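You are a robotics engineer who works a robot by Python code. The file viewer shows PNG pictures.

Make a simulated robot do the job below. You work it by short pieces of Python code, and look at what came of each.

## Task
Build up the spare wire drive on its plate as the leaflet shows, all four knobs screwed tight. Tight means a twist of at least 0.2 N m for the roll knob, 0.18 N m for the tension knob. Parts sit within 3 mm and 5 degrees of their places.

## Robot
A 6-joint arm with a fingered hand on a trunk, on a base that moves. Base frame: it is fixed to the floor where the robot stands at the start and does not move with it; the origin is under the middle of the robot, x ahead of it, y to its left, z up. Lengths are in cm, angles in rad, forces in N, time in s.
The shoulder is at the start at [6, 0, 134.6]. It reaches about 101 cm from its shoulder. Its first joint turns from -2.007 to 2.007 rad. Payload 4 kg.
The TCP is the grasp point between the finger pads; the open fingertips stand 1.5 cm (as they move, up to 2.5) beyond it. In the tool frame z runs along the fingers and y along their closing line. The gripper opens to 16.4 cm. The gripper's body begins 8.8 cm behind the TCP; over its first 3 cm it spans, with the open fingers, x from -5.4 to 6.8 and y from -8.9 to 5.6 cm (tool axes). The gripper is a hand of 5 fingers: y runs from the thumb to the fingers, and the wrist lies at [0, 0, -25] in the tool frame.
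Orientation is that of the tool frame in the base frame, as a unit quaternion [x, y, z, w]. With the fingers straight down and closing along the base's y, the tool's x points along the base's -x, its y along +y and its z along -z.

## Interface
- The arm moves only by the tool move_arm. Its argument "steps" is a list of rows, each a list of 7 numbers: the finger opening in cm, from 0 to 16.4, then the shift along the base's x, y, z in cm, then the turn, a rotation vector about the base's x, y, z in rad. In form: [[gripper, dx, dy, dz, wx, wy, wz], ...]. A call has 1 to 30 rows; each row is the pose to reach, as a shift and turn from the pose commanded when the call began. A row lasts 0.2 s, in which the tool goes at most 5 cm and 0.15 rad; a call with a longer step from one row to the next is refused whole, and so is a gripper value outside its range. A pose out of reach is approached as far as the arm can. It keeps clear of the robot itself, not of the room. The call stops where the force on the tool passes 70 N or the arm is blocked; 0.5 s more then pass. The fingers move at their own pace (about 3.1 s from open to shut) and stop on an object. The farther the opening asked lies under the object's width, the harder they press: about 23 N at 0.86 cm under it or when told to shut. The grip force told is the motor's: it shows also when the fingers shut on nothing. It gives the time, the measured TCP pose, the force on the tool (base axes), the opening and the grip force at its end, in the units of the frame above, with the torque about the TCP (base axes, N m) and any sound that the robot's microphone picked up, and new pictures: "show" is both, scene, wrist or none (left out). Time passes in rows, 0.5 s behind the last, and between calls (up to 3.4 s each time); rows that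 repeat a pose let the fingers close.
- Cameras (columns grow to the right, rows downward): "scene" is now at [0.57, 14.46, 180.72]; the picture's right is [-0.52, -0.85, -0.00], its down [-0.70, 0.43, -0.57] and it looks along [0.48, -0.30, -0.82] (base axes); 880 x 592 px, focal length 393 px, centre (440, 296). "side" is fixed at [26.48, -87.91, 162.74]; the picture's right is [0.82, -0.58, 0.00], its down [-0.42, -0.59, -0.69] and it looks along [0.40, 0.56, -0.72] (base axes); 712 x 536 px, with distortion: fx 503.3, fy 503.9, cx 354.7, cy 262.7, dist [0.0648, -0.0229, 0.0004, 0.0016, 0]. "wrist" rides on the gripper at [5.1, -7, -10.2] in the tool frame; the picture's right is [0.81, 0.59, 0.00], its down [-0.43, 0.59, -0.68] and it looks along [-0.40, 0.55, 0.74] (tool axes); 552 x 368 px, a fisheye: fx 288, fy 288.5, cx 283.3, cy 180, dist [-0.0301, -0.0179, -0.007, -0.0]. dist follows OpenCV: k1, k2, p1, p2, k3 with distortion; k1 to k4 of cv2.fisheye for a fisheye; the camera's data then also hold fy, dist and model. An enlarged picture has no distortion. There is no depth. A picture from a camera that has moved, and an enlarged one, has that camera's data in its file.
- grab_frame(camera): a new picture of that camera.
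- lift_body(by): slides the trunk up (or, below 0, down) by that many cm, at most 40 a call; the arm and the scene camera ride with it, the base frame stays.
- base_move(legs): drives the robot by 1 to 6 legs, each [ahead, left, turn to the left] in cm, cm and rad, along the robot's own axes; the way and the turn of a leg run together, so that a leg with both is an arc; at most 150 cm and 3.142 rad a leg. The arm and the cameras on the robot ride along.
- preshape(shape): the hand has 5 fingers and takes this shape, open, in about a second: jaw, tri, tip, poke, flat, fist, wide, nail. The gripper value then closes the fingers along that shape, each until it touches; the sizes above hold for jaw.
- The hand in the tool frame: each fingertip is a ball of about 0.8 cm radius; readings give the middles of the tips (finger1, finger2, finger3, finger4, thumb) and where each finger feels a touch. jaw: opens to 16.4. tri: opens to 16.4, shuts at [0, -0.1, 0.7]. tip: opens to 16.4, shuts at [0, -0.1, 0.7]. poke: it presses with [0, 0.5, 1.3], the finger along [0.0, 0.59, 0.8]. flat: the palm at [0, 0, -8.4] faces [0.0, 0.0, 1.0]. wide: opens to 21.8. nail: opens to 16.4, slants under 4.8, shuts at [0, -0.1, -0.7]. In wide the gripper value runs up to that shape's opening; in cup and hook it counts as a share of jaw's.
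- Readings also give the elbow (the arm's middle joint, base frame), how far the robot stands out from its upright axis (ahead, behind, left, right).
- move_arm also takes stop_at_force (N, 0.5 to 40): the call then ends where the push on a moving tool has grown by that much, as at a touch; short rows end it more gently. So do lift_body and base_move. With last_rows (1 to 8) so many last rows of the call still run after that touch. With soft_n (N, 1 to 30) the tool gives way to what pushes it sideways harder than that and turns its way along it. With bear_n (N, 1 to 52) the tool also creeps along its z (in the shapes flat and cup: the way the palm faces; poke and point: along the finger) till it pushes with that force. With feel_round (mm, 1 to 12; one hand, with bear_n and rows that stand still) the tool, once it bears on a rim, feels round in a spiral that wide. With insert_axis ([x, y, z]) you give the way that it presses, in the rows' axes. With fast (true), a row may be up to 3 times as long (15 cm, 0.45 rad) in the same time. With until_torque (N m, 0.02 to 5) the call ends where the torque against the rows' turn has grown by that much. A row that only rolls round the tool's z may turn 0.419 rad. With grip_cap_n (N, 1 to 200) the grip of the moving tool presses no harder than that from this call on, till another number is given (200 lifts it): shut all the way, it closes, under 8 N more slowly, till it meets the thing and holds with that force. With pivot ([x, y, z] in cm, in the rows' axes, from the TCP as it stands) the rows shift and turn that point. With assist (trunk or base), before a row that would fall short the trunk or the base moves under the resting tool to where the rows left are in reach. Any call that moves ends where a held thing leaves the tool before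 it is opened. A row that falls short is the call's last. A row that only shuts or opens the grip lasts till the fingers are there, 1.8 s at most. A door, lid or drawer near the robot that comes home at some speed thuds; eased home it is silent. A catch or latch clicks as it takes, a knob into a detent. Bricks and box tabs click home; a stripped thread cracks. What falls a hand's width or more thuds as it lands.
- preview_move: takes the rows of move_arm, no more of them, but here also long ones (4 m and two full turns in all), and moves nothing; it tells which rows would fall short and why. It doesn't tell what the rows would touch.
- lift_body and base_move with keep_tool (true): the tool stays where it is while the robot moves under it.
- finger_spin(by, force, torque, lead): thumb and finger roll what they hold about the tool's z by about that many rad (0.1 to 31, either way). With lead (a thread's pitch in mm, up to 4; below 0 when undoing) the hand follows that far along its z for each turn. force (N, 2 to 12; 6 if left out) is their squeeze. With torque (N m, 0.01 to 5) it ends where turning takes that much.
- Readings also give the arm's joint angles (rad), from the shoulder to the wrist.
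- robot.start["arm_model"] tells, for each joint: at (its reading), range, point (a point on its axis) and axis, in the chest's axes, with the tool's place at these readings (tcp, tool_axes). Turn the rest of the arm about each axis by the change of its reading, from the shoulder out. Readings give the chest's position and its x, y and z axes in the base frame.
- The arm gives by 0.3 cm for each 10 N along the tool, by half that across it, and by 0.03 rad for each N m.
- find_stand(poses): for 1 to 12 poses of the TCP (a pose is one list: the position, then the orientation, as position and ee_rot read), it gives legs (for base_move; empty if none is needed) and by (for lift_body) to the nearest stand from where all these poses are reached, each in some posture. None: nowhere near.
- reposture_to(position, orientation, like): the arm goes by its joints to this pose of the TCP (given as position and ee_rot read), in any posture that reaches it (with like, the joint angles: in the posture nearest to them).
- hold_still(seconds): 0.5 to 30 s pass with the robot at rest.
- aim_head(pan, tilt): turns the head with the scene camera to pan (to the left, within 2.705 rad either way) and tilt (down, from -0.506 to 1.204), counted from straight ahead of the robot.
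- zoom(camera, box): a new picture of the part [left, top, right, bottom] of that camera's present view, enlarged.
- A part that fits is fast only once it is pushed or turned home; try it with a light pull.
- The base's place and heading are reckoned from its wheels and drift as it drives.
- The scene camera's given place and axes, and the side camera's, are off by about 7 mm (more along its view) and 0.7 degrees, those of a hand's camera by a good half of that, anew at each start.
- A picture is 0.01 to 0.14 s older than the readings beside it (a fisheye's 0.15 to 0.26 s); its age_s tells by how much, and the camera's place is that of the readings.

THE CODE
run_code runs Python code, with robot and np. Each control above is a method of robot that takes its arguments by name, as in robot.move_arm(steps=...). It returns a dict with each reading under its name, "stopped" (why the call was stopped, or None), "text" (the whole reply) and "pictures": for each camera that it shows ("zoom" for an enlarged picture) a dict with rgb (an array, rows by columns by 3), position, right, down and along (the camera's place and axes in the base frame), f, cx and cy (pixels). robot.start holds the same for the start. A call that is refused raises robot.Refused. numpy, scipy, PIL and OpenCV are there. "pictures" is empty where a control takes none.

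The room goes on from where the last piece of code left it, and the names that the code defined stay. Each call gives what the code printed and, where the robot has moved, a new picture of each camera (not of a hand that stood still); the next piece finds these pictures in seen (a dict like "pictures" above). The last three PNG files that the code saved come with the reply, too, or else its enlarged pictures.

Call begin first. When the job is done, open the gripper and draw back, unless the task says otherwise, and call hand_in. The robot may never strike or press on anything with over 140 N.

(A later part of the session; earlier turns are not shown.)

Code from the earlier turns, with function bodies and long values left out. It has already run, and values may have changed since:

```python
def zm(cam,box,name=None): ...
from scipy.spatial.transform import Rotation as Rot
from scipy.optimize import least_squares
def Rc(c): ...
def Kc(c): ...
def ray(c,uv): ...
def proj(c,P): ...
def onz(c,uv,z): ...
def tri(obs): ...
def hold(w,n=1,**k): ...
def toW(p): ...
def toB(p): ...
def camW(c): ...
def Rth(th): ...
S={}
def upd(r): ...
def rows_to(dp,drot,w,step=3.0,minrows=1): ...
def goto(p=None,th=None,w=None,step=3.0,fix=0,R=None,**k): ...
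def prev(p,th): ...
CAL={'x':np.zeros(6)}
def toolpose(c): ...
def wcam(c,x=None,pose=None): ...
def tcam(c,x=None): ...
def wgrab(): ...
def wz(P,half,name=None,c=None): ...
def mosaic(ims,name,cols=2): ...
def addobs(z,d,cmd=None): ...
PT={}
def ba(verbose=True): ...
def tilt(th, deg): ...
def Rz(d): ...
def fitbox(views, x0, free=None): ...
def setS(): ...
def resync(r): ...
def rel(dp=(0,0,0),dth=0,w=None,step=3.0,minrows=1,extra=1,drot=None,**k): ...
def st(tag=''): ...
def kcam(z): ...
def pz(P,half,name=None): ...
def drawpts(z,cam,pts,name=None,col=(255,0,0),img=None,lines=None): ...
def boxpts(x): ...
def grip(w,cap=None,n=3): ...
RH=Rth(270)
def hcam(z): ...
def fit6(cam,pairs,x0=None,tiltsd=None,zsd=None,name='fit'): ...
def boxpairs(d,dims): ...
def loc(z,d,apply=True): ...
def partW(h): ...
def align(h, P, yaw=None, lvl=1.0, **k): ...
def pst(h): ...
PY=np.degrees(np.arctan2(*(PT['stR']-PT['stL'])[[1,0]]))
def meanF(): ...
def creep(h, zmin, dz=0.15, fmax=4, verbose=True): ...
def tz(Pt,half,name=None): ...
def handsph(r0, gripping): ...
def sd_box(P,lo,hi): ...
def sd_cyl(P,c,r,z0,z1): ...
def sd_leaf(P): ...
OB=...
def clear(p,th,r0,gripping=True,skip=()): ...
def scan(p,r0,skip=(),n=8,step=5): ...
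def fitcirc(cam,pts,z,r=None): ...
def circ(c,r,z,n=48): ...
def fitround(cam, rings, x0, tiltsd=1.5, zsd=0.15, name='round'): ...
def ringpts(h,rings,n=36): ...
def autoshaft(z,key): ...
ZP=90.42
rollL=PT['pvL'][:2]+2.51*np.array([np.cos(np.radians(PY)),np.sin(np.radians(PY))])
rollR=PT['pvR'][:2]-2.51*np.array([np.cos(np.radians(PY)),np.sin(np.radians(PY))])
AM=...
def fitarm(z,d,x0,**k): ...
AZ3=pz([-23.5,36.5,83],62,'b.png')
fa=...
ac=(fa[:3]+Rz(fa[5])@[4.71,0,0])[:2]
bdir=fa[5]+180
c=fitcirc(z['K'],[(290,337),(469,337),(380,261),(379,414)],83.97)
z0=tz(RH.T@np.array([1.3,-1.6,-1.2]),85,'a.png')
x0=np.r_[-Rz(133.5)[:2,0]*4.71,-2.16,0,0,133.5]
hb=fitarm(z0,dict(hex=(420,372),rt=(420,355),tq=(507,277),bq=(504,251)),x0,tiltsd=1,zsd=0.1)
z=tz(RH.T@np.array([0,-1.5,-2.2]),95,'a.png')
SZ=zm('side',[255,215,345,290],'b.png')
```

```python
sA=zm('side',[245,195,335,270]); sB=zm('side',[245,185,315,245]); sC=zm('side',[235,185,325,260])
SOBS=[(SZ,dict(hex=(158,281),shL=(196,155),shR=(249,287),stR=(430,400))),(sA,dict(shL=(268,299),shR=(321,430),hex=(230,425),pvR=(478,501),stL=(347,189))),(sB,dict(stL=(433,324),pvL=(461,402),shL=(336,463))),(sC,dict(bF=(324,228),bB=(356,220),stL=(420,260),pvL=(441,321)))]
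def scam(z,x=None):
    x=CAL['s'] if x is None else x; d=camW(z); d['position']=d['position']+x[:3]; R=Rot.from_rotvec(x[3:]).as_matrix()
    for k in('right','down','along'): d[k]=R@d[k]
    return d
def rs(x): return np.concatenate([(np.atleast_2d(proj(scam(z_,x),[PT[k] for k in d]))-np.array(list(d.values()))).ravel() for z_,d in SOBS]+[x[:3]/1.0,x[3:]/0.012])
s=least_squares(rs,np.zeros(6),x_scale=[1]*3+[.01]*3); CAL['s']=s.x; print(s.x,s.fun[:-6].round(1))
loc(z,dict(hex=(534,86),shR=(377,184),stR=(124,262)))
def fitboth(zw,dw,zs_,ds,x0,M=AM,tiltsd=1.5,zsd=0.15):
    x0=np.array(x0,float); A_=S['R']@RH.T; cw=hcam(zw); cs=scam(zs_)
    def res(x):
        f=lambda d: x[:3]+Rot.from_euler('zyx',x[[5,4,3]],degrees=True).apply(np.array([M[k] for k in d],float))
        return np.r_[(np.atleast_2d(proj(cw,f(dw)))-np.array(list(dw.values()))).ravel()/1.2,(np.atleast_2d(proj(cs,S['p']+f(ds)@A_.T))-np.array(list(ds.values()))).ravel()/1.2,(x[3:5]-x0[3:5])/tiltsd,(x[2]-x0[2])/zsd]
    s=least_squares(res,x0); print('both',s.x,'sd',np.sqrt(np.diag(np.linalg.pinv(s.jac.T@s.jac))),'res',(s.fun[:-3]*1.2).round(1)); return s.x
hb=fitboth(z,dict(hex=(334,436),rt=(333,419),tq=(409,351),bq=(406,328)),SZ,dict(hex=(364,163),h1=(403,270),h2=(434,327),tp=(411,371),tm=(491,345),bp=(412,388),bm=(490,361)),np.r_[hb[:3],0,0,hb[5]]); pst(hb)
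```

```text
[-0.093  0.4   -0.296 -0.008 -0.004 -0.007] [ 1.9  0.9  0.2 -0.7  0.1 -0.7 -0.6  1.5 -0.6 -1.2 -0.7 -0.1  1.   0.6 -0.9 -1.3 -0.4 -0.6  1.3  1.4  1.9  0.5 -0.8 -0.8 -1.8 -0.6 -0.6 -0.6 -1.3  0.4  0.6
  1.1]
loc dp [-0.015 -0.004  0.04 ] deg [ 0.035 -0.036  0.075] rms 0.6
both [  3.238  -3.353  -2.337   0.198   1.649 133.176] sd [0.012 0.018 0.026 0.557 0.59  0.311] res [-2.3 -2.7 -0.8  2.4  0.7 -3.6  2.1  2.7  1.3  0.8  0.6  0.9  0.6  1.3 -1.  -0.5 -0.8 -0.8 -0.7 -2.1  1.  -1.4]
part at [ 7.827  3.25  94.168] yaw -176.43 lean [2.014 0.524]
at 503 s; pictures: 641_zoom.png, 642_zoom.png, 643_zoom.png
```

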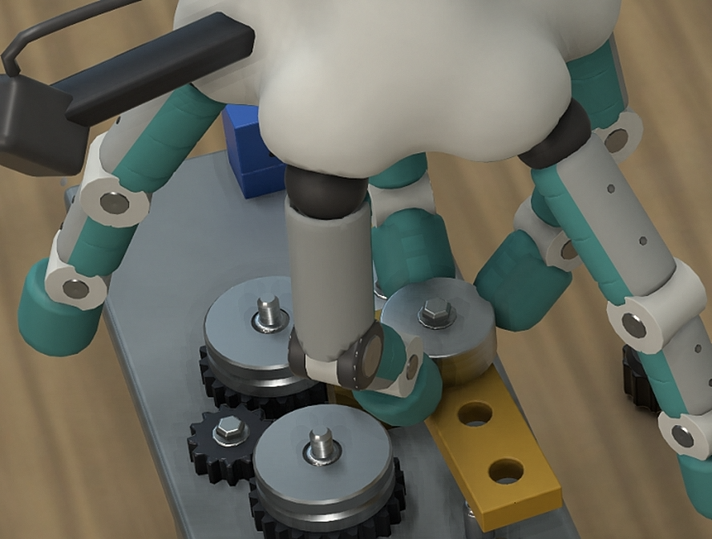

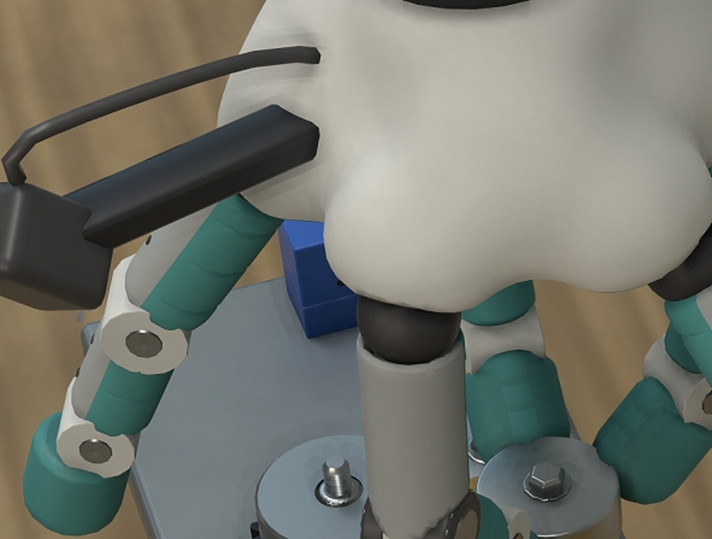

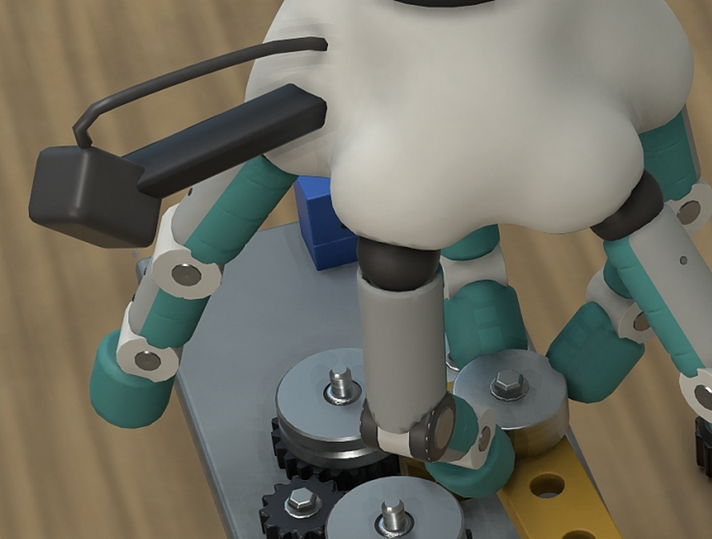

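```python
align(hb,[PT['stR'][0],PT['stR'][1],93.8],180+PY,lvl=0.6,step=0.6)
align(hb,[PT['stR'][0],PT['stR'][1],92.5],180+PY,lvl=0,step=0.6,extra=3); pst(hb); st()
z=tz(RH.T@np.array([0,-1.5,-2.2]),95,'a.png'); SZ=zm('side',[265,225,345,285],'b.png')
def mpts(h,M=AM):
    pw,Rw=partW(h); return {k:pw+Rw@np.array(v,float) for k,v in M.items()}
print({k:proj(z['K'],PT[k]).round().astype(int).tolist() for k in('hex','shR','stR')})
print({k:proj(scam(SZ),v).round().astype(int).tolist() for k,v in mpts(hb).items()})
```

```text
part at [ 7.934  2.907 92.488] yaw 179.58 lean [0.821 0.142]
 p [ 3.25  2.84 94.79] meas [ 3.29  2.94 94.58] th 316.40 tilt [0.46 0.92] w 2.64 gf 14.1 F [-1.3  0.7 -0.4] T [-0.01 -0.    0.  ] stop None t 505.4 {'mean force': [-0.7, 0.2, -0.8], 'touch': [None, [0.81, 1.17, 0.7], [-0.93, 1.21, 0.56], None, [0.07, -1.48, 0.55]]}
{'hex': [547, 103], 'shR': [374, 224], 'stR': [112, 318]}
{'h2': [400, 383], 'h1': [369, 311], 'hex': [329, 178], 'tp': [365, 433], 'tm': [466, 405], 'bp': [367, 452], 'bm': [468, 424], 'rt': [331, 190], 'tq': [269, 204], 'bq': [272, 223]}
at 506 s; pictures: scene, wrist, side, a.png, b.png
```

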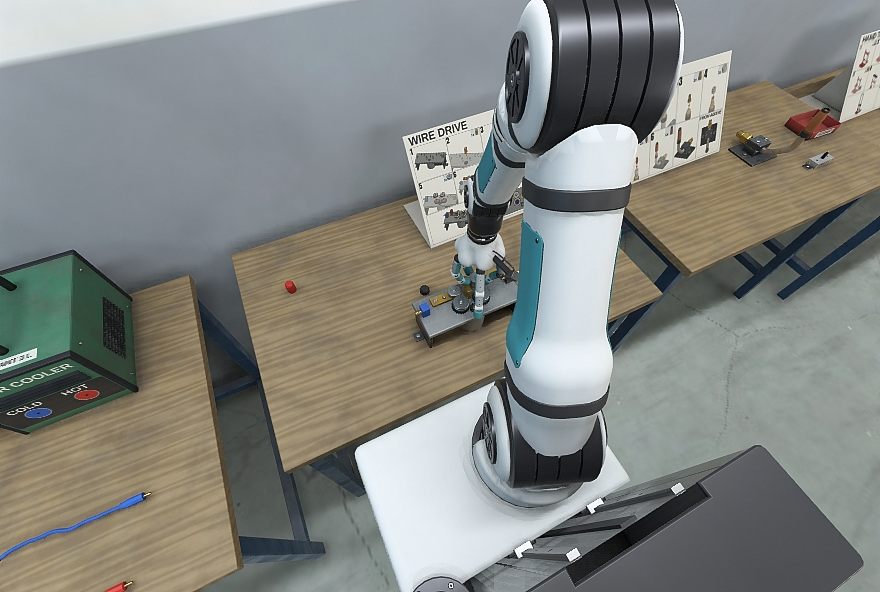

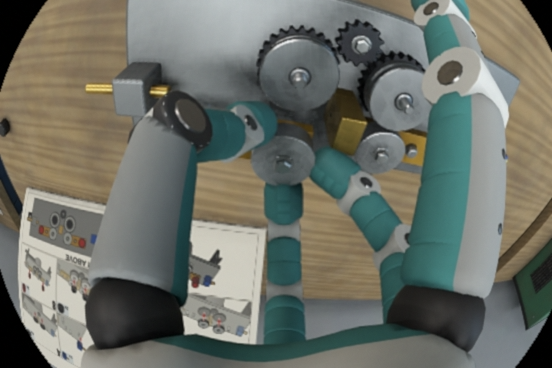

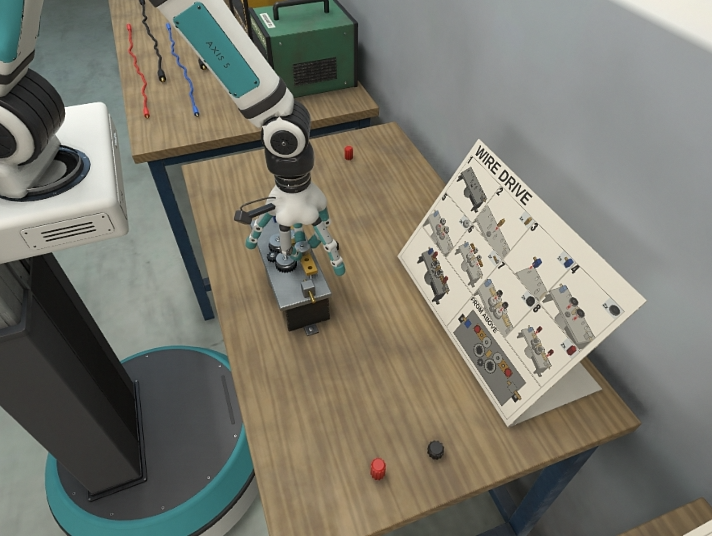

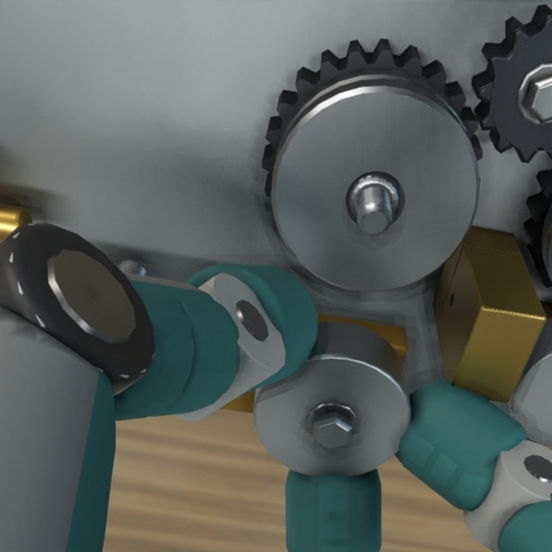

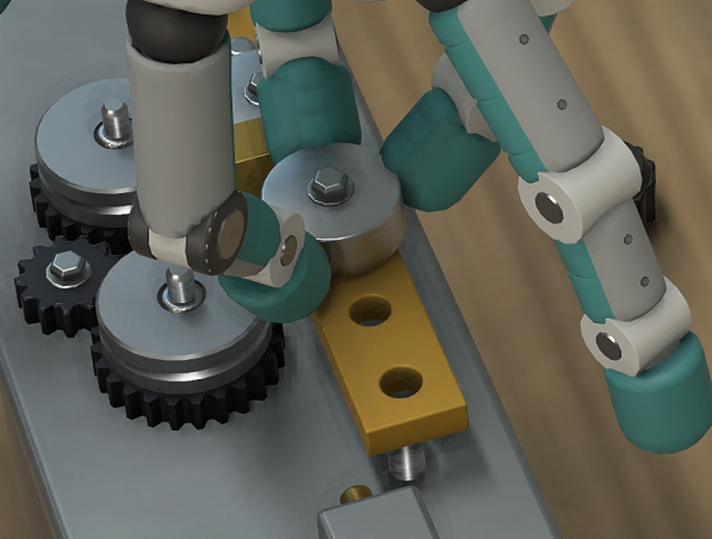

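```python
creep(hb,90.15,dz=0.15,fmax=2.0); st()
z=tz(RH.T@np.array([0,-1.5,-2.2]),95,'a.png'); SZ=zm('side',[265,225,345,285],'b.png')
```

```text
z 92.34 meas [ 3.34  2.75 94.64] F [ 0.3 -0.1 -1. ] T [0.01 0.03 0.01] w 2.64  
z 92.18 meas [ 3.15  2.76 94.39] F [-0.3  0.2 -0.8] T [-0.01 -0.01 -0.01] w 2.67  
z 92.03 meas [ 3.18  2.85 94.35] F [-1.  -0.2  0.6] T [-0.02 -0.01 -0.04] w 2.68  
z 91.89 meas [ 3.19  2.78 94.21] F [-1.8 -0.2  0.6] T [ 0.03 -0.02 -0.01] w 2.68  
z 91.74 meas [ 3.24  2.81 94.06] F [-2.5 -0.6  1.4] T [-0.03 -0.02 -0.01] w 2.69  
z 91.59 meas [ 3.2   2.81 93.92] F [-2.1 -0.2  1.8] T [-0.01 -0.09  0.02] w 2.68  
z 91.44 meas [ 3.17  2.8  93.84] F [-2.7 -0.6  2.4] T [-0.01 -0.12 -0.04] w 2.67  
 p [ 3.24  2.83 93.73] meas [ 3.17  2.8  93.84] th 316.39 tilt [0.45 0.94] w 2.67 gf 13.7 F [-3.2 -0.3  2.1] T [-0.01 -0.12 -0.04] stop None t 512.4 {'mean force': [-2.7, -0.6, 2.4], 'touch': [None, [0.86, 1.21, 0.64], [-0.85, 1.24, 0.63], None, [0.01, -1.39, 0.6]]}
at 513 s; pictures: scene, wrist, side, a.png, b.png
```

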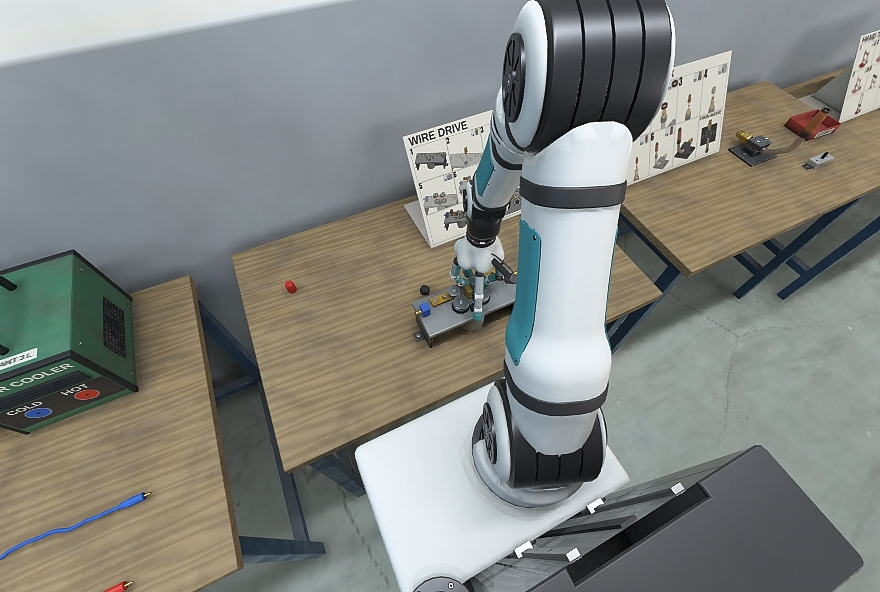

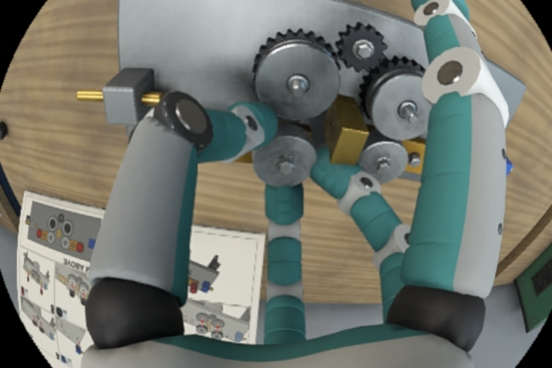

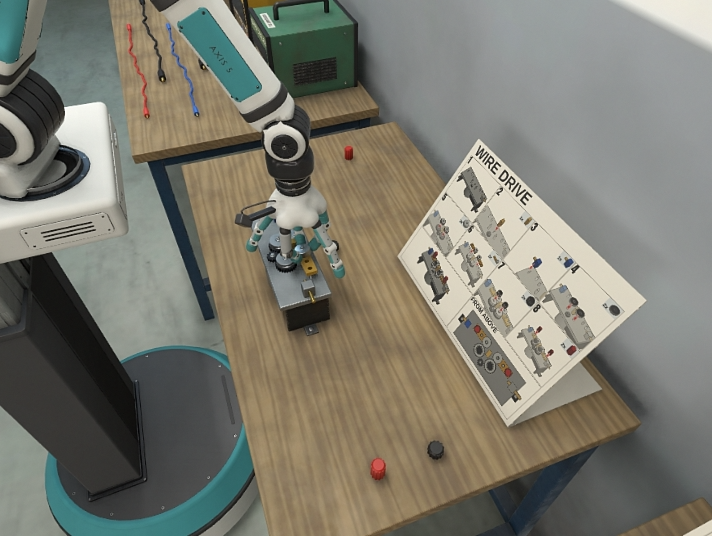

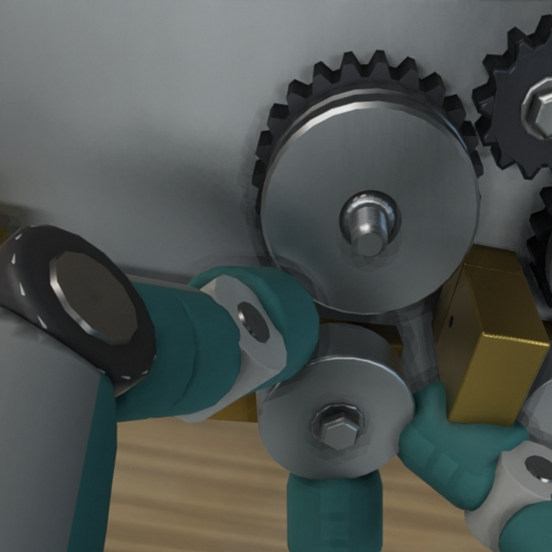

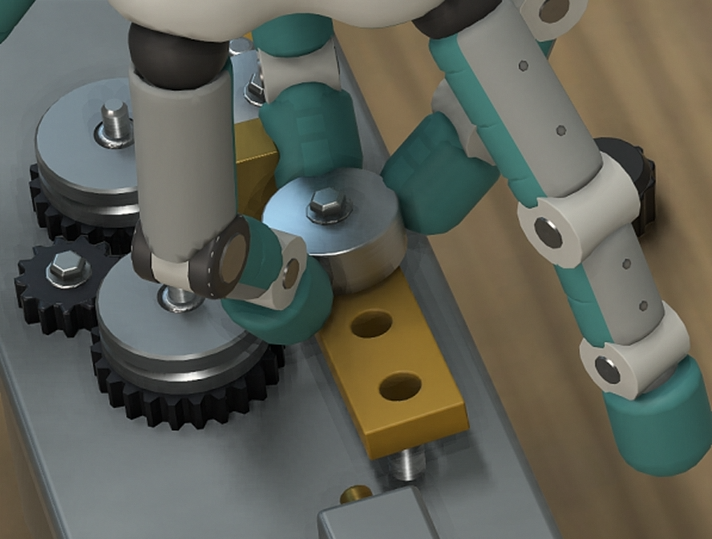

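```python
rel([0,0,1.0],step=0.25,extra=3); st()
z=tz(RH.T@np.array([0,-1.5,-2.2]),95,'a.png'); SZ=zm('side',[265,225,345,285],'b.png')
print({k:proj(z['K'],PT[k]).round().astype(int).tolist() for k in('hex','shR','stR')})
print({k:proj(scam(SZ),v).round().astype(int).tolist() for k,v in mpts(hb).items()})
print(proj(camW(seen['scene']),PT['stR']))
```

```text
p [ 3.25  2.82 94.74] meas [ 3.31  2.79 94.83] th 316.38 tilt [0.45 0.96] w 2.69 gf 13.4 F [ 0.3  0.3 -0.7] T [-0.   -0.02  0.  ] stop None t 514.4 {'mean force': [0.0, -0.0, -1.1], 'touch': [None, [0.75, 1.13, 0.62], [-0.85, 1.11, 0.51], None, [0.02, -1.5, 0.67]]}
{'hex': [547, 104], 'shR': [373, 225], 'stR': [111, 319]}
{'h2': [399, 384], 'h1': [369, 312], 'hex': [329, 180], 'tp': [365, 435], 'tm': [465, 407], 'bp': [367, 454], 'bm': [467, 426], 'rt': [330, 191], 'tq': [269, 205], 'bq': [271, 225]}
[492.465 273.977]
at 515 s; pictures: scene, wrist, side, a.png, b.png
```

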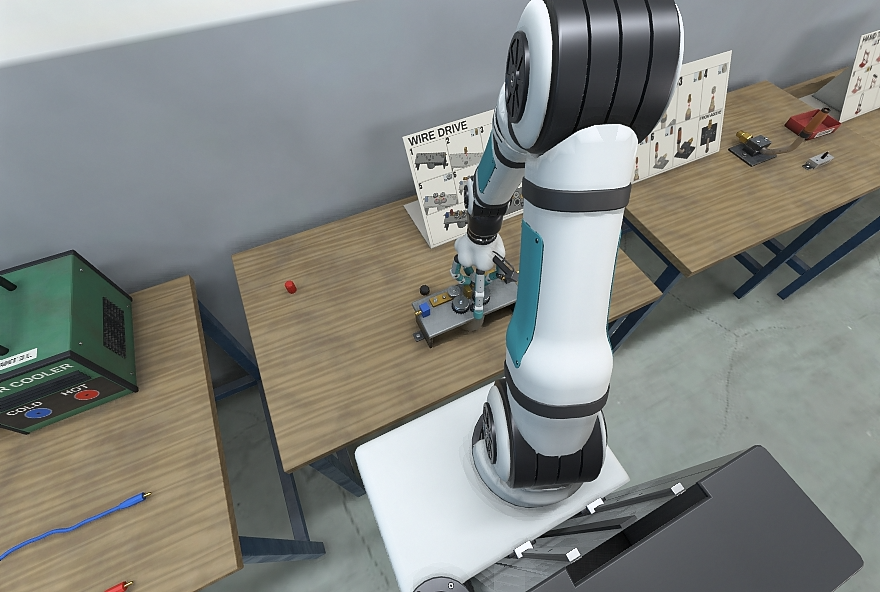

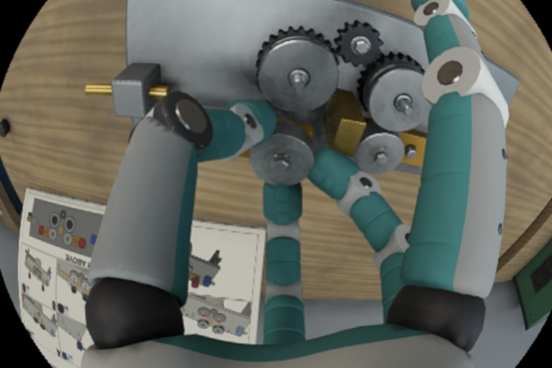

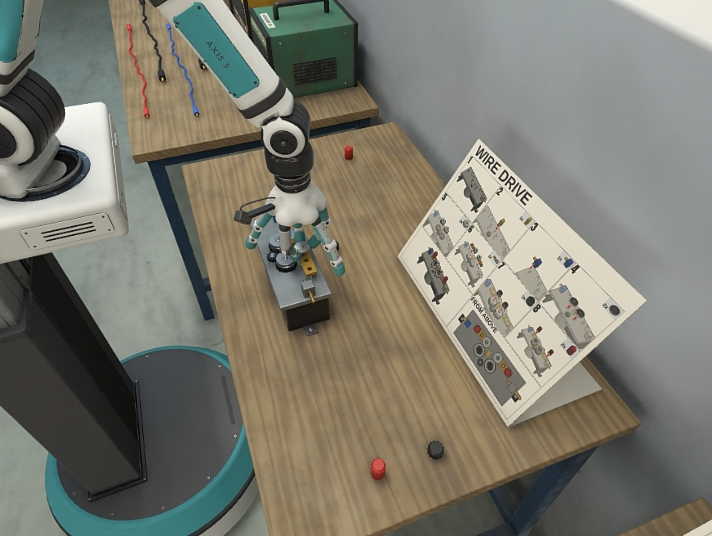

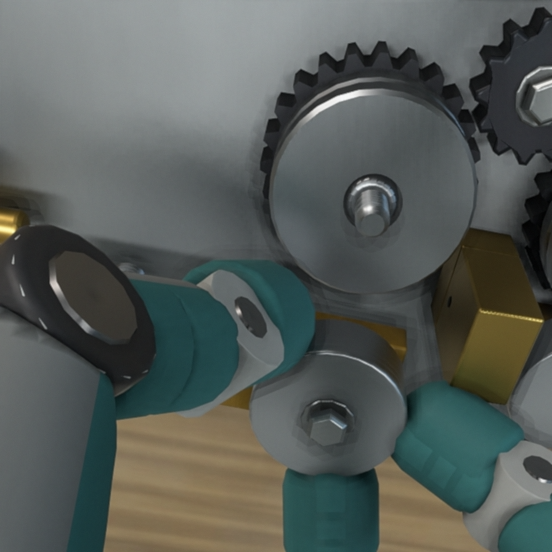

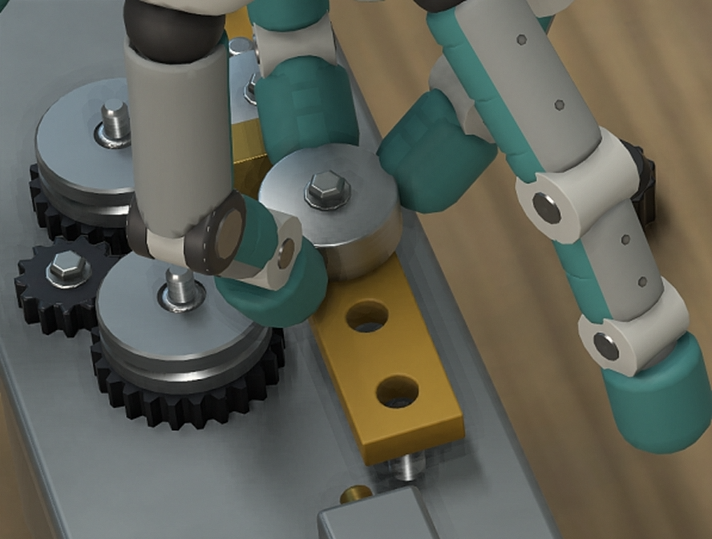

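```python
loc(z,dict(hex=(544,103),shR=(371,224)))
hb=fitboth(z,dict(hex=(328,431),rt=(328,414),tq=(407,347),bq=(405,326)),SZ,dict(hex=(326,182),h1=(367,316),h2=(397,391),tp=(361,445),tm=(463,417),bp=(364,464),bm=(464,436)),hb,tiltsd=4); pst(hb)
rel([0,0,0.6],step=0.3,extra=3); st()
z=tz(RH.T@np.array([0,-1.5,-2.2]),95,'a.png'); SZ=zm('side',[265,225,345,285],'b.png')
z3=tz(RH.T@np.array([0,0,-0.8]),48,'c.png')
print({k:proj(z['K'],PT[k]).round().astype(int).tolist() for k in('hex','shR','stR')})
print({k:proj(scam(SZ),v).round().astype(int).tolist() for k,v in mpts(hb).items()})
```

```text
loc dp [-0.04  -0.001  0.041] deg [-0.01   0.014 -0.01 ] rms 0.21
both [  3.198  -3.424  -2.584   2.021   3.2   132.873] sd [0.012 0.016 0.023 0.534 0.619 0.296] res [-2.3 -2.9 -0.9  2.4  0.6 -2.2  2.2  2.4  1.3  1.6 -0.8  1.5 -0.1  1.3  0.9 -0.9 -0.5 -0.7 -0.4 -2.  -0.3 -1.8]
part at [ 7.913  2.816 92.236] yaw 179.32 lean [ 3.237 -0.024]
 p [ 3.21  2.83 95.39] meas [ 3.23  2.96 95.4 ] th 316.37 tilt [0.43 0.95] w 2.59 gf 14.3 F [-0.1 -0.3 -1.2] T [-0.01  0.02  0.02] stop None t 516.0 {'mean force': [-0.1, 0.2, -0.8], 'touch': [None, [0.87, 1.06, 0.67], [-0.92, 1.06, 0.58], None, [-0.05, -1.48, 0.69]]}
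{'hex': [538, 92], 'shR': [370, 209], 'stR': [117, 303]}
{'h2': [395, 373], 'h1': [364, 298], 'hex': [325, 164], 'tp': [360, 425], 'tm': [461, 397], 'bp': [362, 443], 'bm': [462, 415], 'rt': [326, 175], 'tq': [264, 186], 'bq': [266, 204]}
at 517 s; pictures: scene, wrist, side, a.png, b.png, c.png
```

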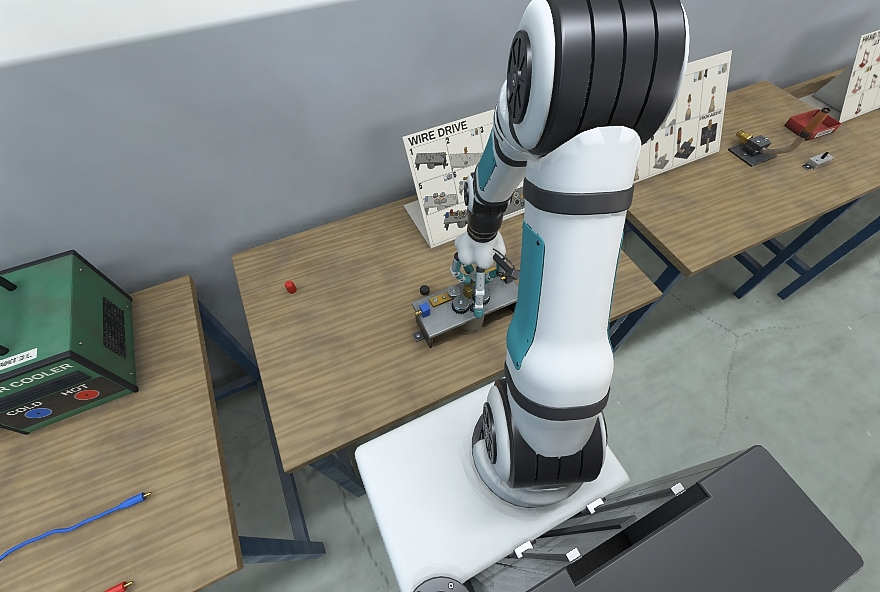

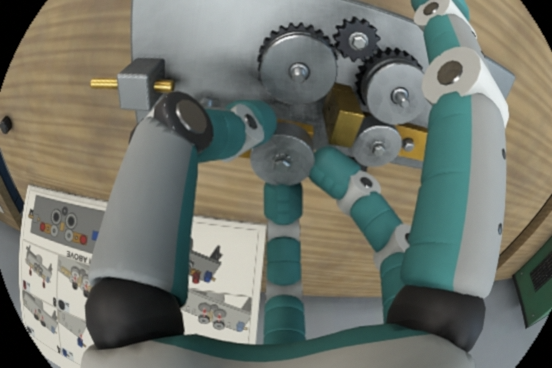

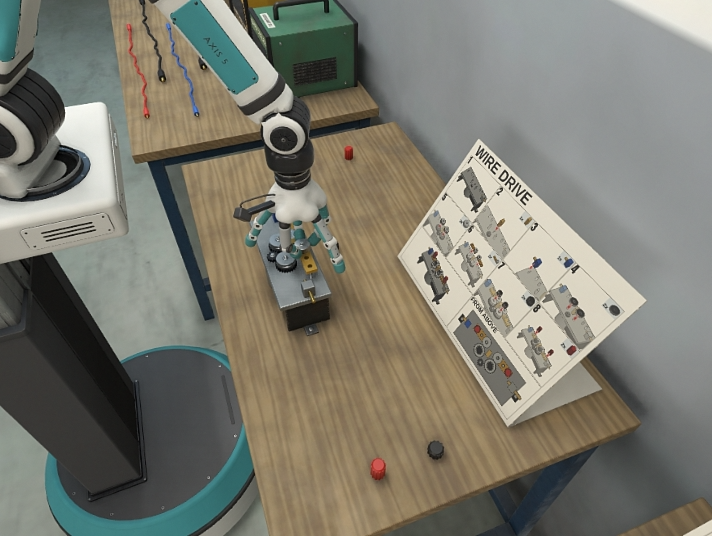

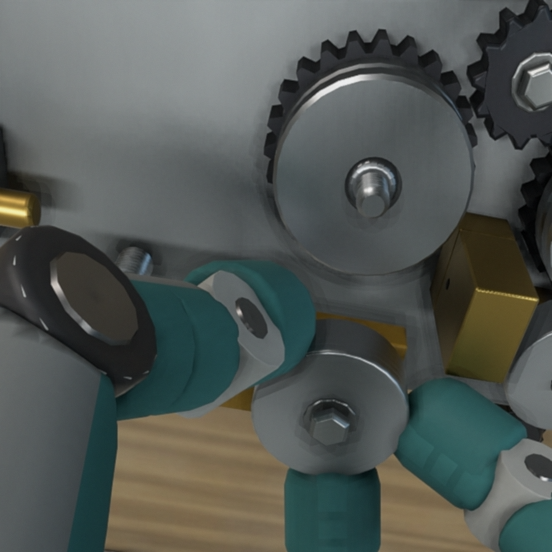

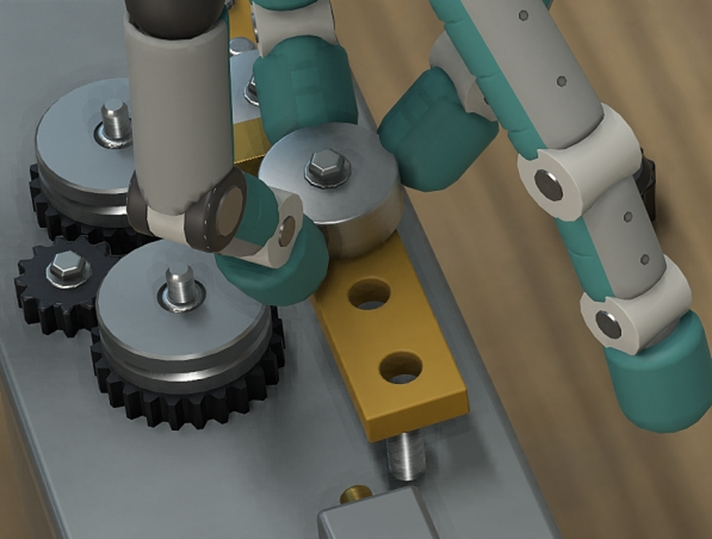

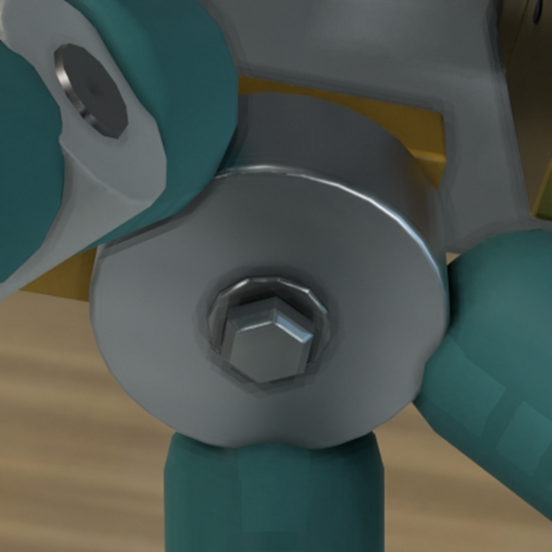

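```python
loc(z,dict(hex=(537,90),shR=(371,206)))
hb=fitboth(z,dict(hex=(330,431),rt=(330,413),tq=(408,348),bq=(406,326)),SZ,dict(hex=(326,160),h1=(369,293),h2=(401,367),tp=(366,420),tm=(467,391),bp=(368,441),bm=(468,411)),hb,tiltsd=4); pst(hb)
def creep2(h,zmin,dz=0.1,fmax=1.5,gain=0.03):
    sh=np.zeros(2)
    while True:
        pw=partW(h)[0]
        if pw[2]<=zmin+0.01: return False
        rel([sh[0],sh[1],-min(dz,pw[2]-zmin)],extra=4); F=meanF(); pw=partW(h)[0]
        n=np.linalg.norm(F[:2]); sh=F[:2]*gain*(n>0.7)
        print('part',pw.round(2),'F',F.round(1),'T',S['T'].round(2),'w',S['w'],S['r'].get('heard',''),S['r']['stopped'] or '')
        if F[2]>fmax or n>5 or S['r']['stopped']: return True
align(hb,[7.85,2.88,92.45],180+PY,lvl=0.6,step=0.3,extra=3); pst(hb); st()
creep2(hb,91.3,fmax=1.0)
SZ=zm('side',[265,225,345,285],'b.png')
print({k:proj(scam(SZ),v).round().astype(int).tolist() for k,v in mpts(hb).items()})
```

```text
loc dp [0.008 0.022 0.069] deg [-0.016  0.017 -0.003] rms 0.4
both [  3.257  -3.317  -2.598   2.031   2.471 133.557] sd [0.012 0.016 0.022 0.533 0.608 0.291] res [-1.6 -2.7 -0.4  3.7  0.4 -3.5  1.7  2.4  1.2  0.8 -0.5  1.4 -0.6  1.3  0.1  0.4 -0.3  0.1  0.1 -2.4  0.2 -1.6]
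part at [ 7.885  2.959 92.891] yaw 180.00 lean [ 2.76  -0.549]
part at [ 7.852  2.881 92.448] yaw 179.57 lean [ 1.095 -0.223]
 p [ 3.11  2.82 94.88] meas [ 3.14  2.87 94.82] th 315.94 tilt [2.08 0.59] w 2.63 gf 14.4 F [ 0.2 -0.5 -1.3] T [ 0.01  0.01 -0.01] stop None t 518.1 {'mean force': [-0.2, -0.0, -1.1], 'touch': [None, [0.9, 1.16, 0.61], [-0.94, 1.24, 0.61], None, [-0.01, -1.51, 0.66]]}
part [ 7.85  2.88 92.35] F [-0.2  0.  -0.9] T [-0.01  0.02  0.01] w 2.63  
part [ 7.85  2.88 92.23] F [-0.1 -0.2 -0.6] T [-0.01  0.02  0.01] w 2.64  
part [ 7.84  2.88 92.13] F [-0.1 -0.  -0.6] T [0.   0.03 0.03] w 2.64  
part [ 7.84  2.88 92.01] F [ 0.1  0.  -1. ] T [ 0.01  0.   -0.01] w 2.64  
part [ 7.84  2.88 91.9 ] F [ 0.1 -0.  -0.9] T [ 0.02 -0.    0.  ] w 2.64  
part [ 7.84  2.87 91.79] F [ 0.1  0.8 -0.9] T [-0.01  0.04  0.  ] w 2.64  
part [ 7.84  2.9  91.68] F [ 0.7  0.4 -0.8] T [-0.01 -0.02  0.02] w 2.6  
part [ 7.87  2.91 91.58] F [-0.2  0.1 -1. ] T [-0.   -0.02  0.01] w 2.67  
part [ 7.87  2.91 91.48] F [-0.2 -0.  -1.1] T [-0.02 -0.01  0.01] w 2.67  
part [ 7.87  2.9  91.37] F [-0.  -0.2 -0.7] T [-0.01  0.02 -0.01] w 2.63  
part [ 7.86  2.9  91.3 ] F [-0.1  0.1 -0.5] T [-0.01  0.02  0.02] w 2.63  
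{'h2': [403, 419], 'h1': [372, 347], 'hex': [332, 215], 'tp': [368, 469], 'tm': [468, 441], 'bp': [370, 488], 'bm': [469, 459], 'rt': [334, 226], 'tq': [273, 240], 'bq': [276, 258]}
at 531 s; pictures: scene, wrist, side, b.png
```

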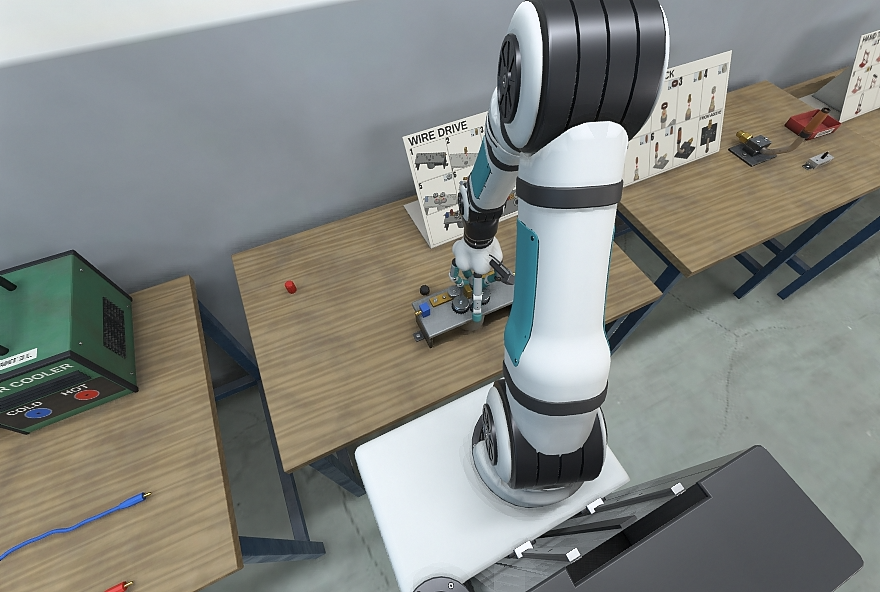

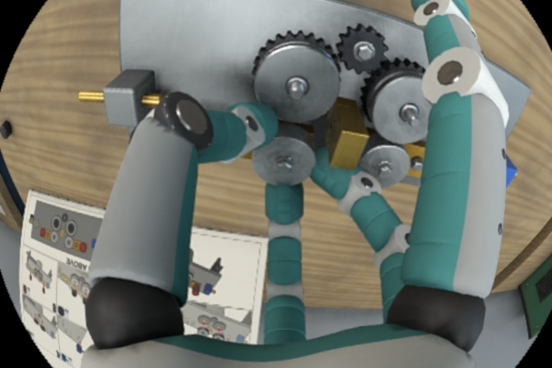

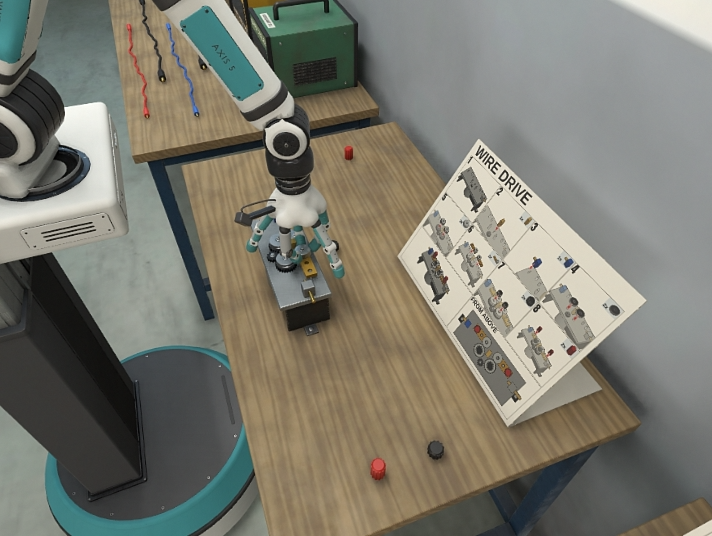

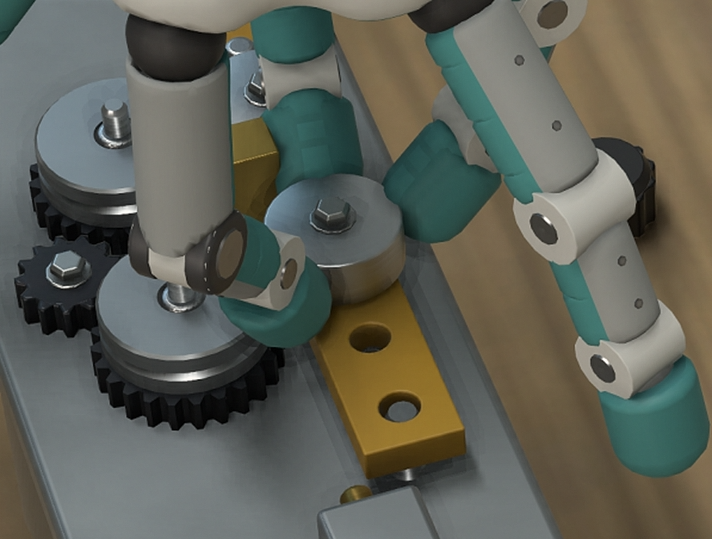

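```python
creep2(hb,90.0,fmax=2.5)
SZ=zm('side',[265,225,345,285],'b.png'); st()
print({k:proj(scam(SZ),v).round().astype(int).tolist() for k,v in mpts(hb).items()})
print('seated would be',{k:proj(scam(SZ),np.array([7.87,2.9,ZP])+Rz(180+PY)@v).round().astype(int).tolist() for k,v in AM.items()})
```

```text
part [ 7.86  2.9  91.2 ] F [-0.1 -0.1 -1. ] T [-0.    0.04 -0.02] w 2.64  
part [ 7.87  2.91 91.09] F [-0.1  0.1 -0.8] T [ 0.03 -0.01 -0.01] w 2.64  
part [ 7.87  2.9  90.99] F [ 0.2  0.4 -0.6] T [0.   0.   0.02] w 2.64  
part [ 7.88  2.9  90.89] F [ 0.1  0.3 -0.5] T [0.02 0.01 0.02] w 2.64  
part [ 7.89  2.91 90.79] F [1.1 0.9 0. ] T [-0.03  0.02  0.01] w 2.64  
part [ 7.92  2.94 90.7 ] F [ 0.9  1.2 -0.1] T [-0.03 -0.02  0.04] w 2.63  
part [ 7.94  2.97 90.59] F [-1.   0.7  0.1] T [-0.04  0.04 -0.01] w 2.73  
part [ 7.91  2.98 90.49] F [-0.9  0.7 -0.2] T [0.   0.02 0.01] w 2.74  
part [ 7.88  2.99 90.39] F [ 1.   0.3 -0.3] T [0.05 0.02 0.03] w 2.74  
part [ 7.92  3.01 90.29] F [-0.6 -0.3  0.6] T [-0.04  0.01  0.05] w 2.69  
part [ 7.92  3.01 90.19] F [-0.3  0.4  2.1] T [0.01 0.05 0.  ] w 2.7  
part [ 7.92  3.01 90.09] F [-0.6  0.8  4.8] T [-0.01  0.07 -0.01] w 2.7  
 p [ 3.17  2.96 92.51] meas [ 3.2   3.04 92.66] th 315.84 tilt [2.21 0.47] w 2.7 gf 13.8 F [-0.8  0.1  4.2] T [-0.01  0.07 -0.01] stop None t 543.9 {'mean force': [-0.6, 0.8, 4.8], 'touch': [None, [0.75, 1.06, 0.56], [-0.89, 1.22, 0.55], None, [0.01, -1.43, 0.58]]}
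{'h2': [412, 457], 'h1': [382, 385], 'hex': [343, 254], 'tp': [378, 507], 'tm': [477, 479], 'bp': [380, 525], 'bm': [478, 497], 'rt': [344, 265], 'tq': [284, 278], 'bq': [286, 296]}
seated would be {'h2': [406, 446], 'h1': [375, 376], 'hex': [336, 245], 'tp': [371, 496], 'tm': [470, 468], 'bp': [373, 515], 'bm': [472, 486], 'rt': [337, 256], 'tq': [277, 271], 'bq': [279, 289]}
at 544 s; pictures: scene, wrist, side, b.png
```

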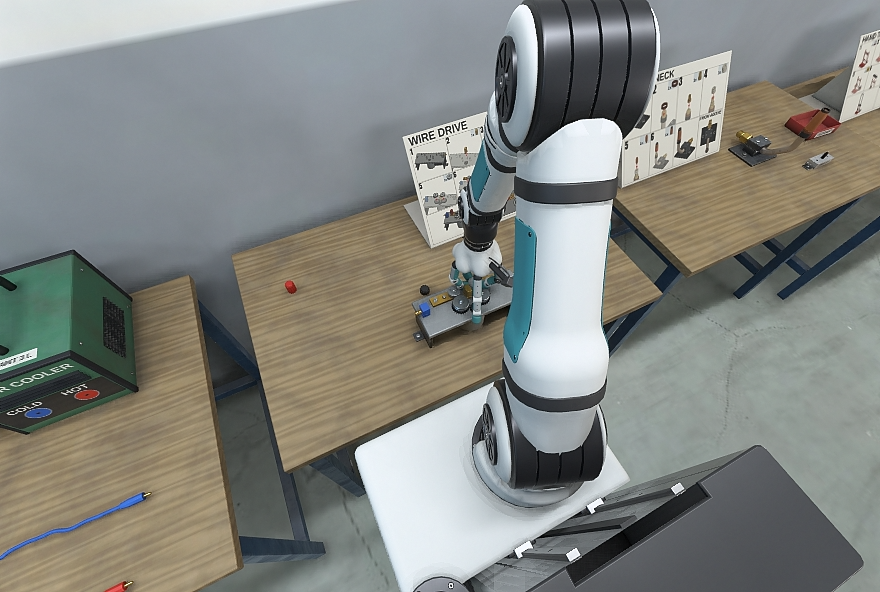

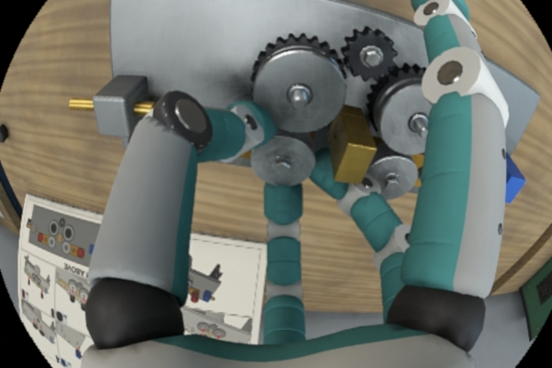

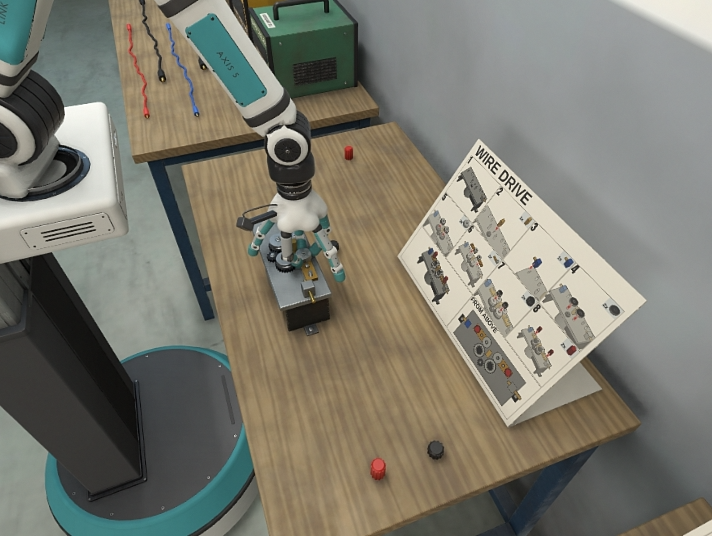

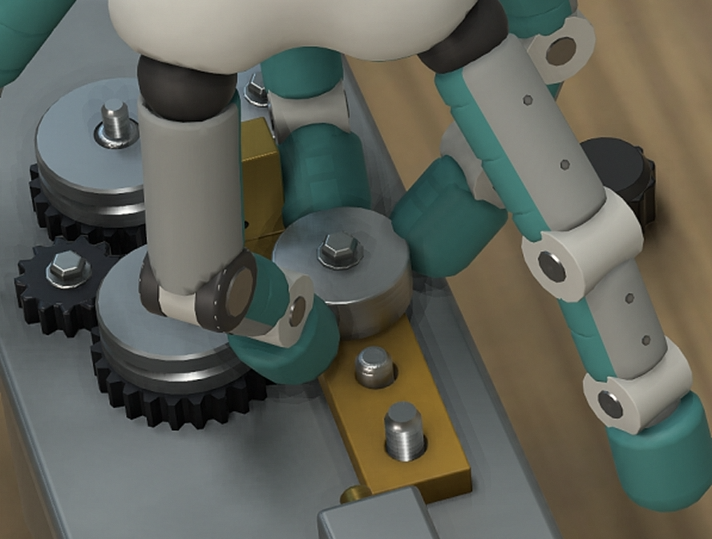

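```python
PT['stR'][0]=7.87; PT['pvR'][0]=5.67
rel([0,0,0.15],extra=2)
grip(3.4); st()
rel([0,0,1.5],step=0.3); st(); rel([0,0,2.5],step=0.8); rel([0,0,4],w=7)
rollR=np.array([3.16,2.93]); OB['aR']=('c',rollR,1.45,ZP,ZP+1.9); OB['aRb']=('b',[1.85,1.8,ZP],[9,4.05,ZP+0.6])
OB['hL']=('c',rollL,0.45,ZP,ZP+2.27); OB['hR']=('c',rollR,0.45,ZP,ZP+2.27)
goto([5,1,101],300)
z=pz([3.5,1.5,91.5],70,'a.png')
print('pick knobL'); scan([-6,12,83.9],2.7,['knobL'],n=8)
goto([-6,12,101],420,w=4.5); goto([-6,12.5,92],420); st()
KZ1=pz([-6,12,83],48,'b.png')
```

```text
p [ 3.17  2.97 92.66] meas [ 3.23  3.04 92.64] th 315.83 tilt [2.2  0.46] w 3.48 gf 0.1 F [1.8 0.3 2.5] T [0.06 0.09 0.04] stop None t 546.0 {'mean force': [0.5, 0.7, 2.8], 'touch': [None, [2.22, 2.86, 0.12], None, None, [0.76, -2.64, 0.33]]}
 p [ 3.17  2.97 94.15] meas [ 3.14  2.97 94.04] th 315.82 tilt [2.22 0.47] w 3.32 gf 0.0 F [-0.3 -0.2  0.2] T [-0.01  0.01 -0.01] stop None t 547.7 
pick knobL
   90 [(0.73, 'body'), (2.39, 'aL')]
   95 [(0.44, 'body'), (2.49, 'aLb')]
   445 [(0.44, 'body'), (2.21, 'aL')]
   100 [(0.2, 'body'), (2.22, 'aLb')]
   440 [(0.2, 'body'), (2.11, 'aL')]
   105 [(-0.01, 'body'), (2.03, 'aLb')]
   435 [(-0.01, 'body'), (2.03, 'aLb')]
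   145 [(-0.08, 'body'), (1.97, 'aLb')]
 p [-6.   12.49 92.03] meas [-5.98 12.45 92.12] th 420.02 tilt [-0.05 -0.04] w 4.47 gf 0.0 F [-0.7  0.1  0.6] T [-0.01  0.01 -0.01] stop None t 556.2
at 557 s; pictures: scene, wrist, side, a.png, b.png
```

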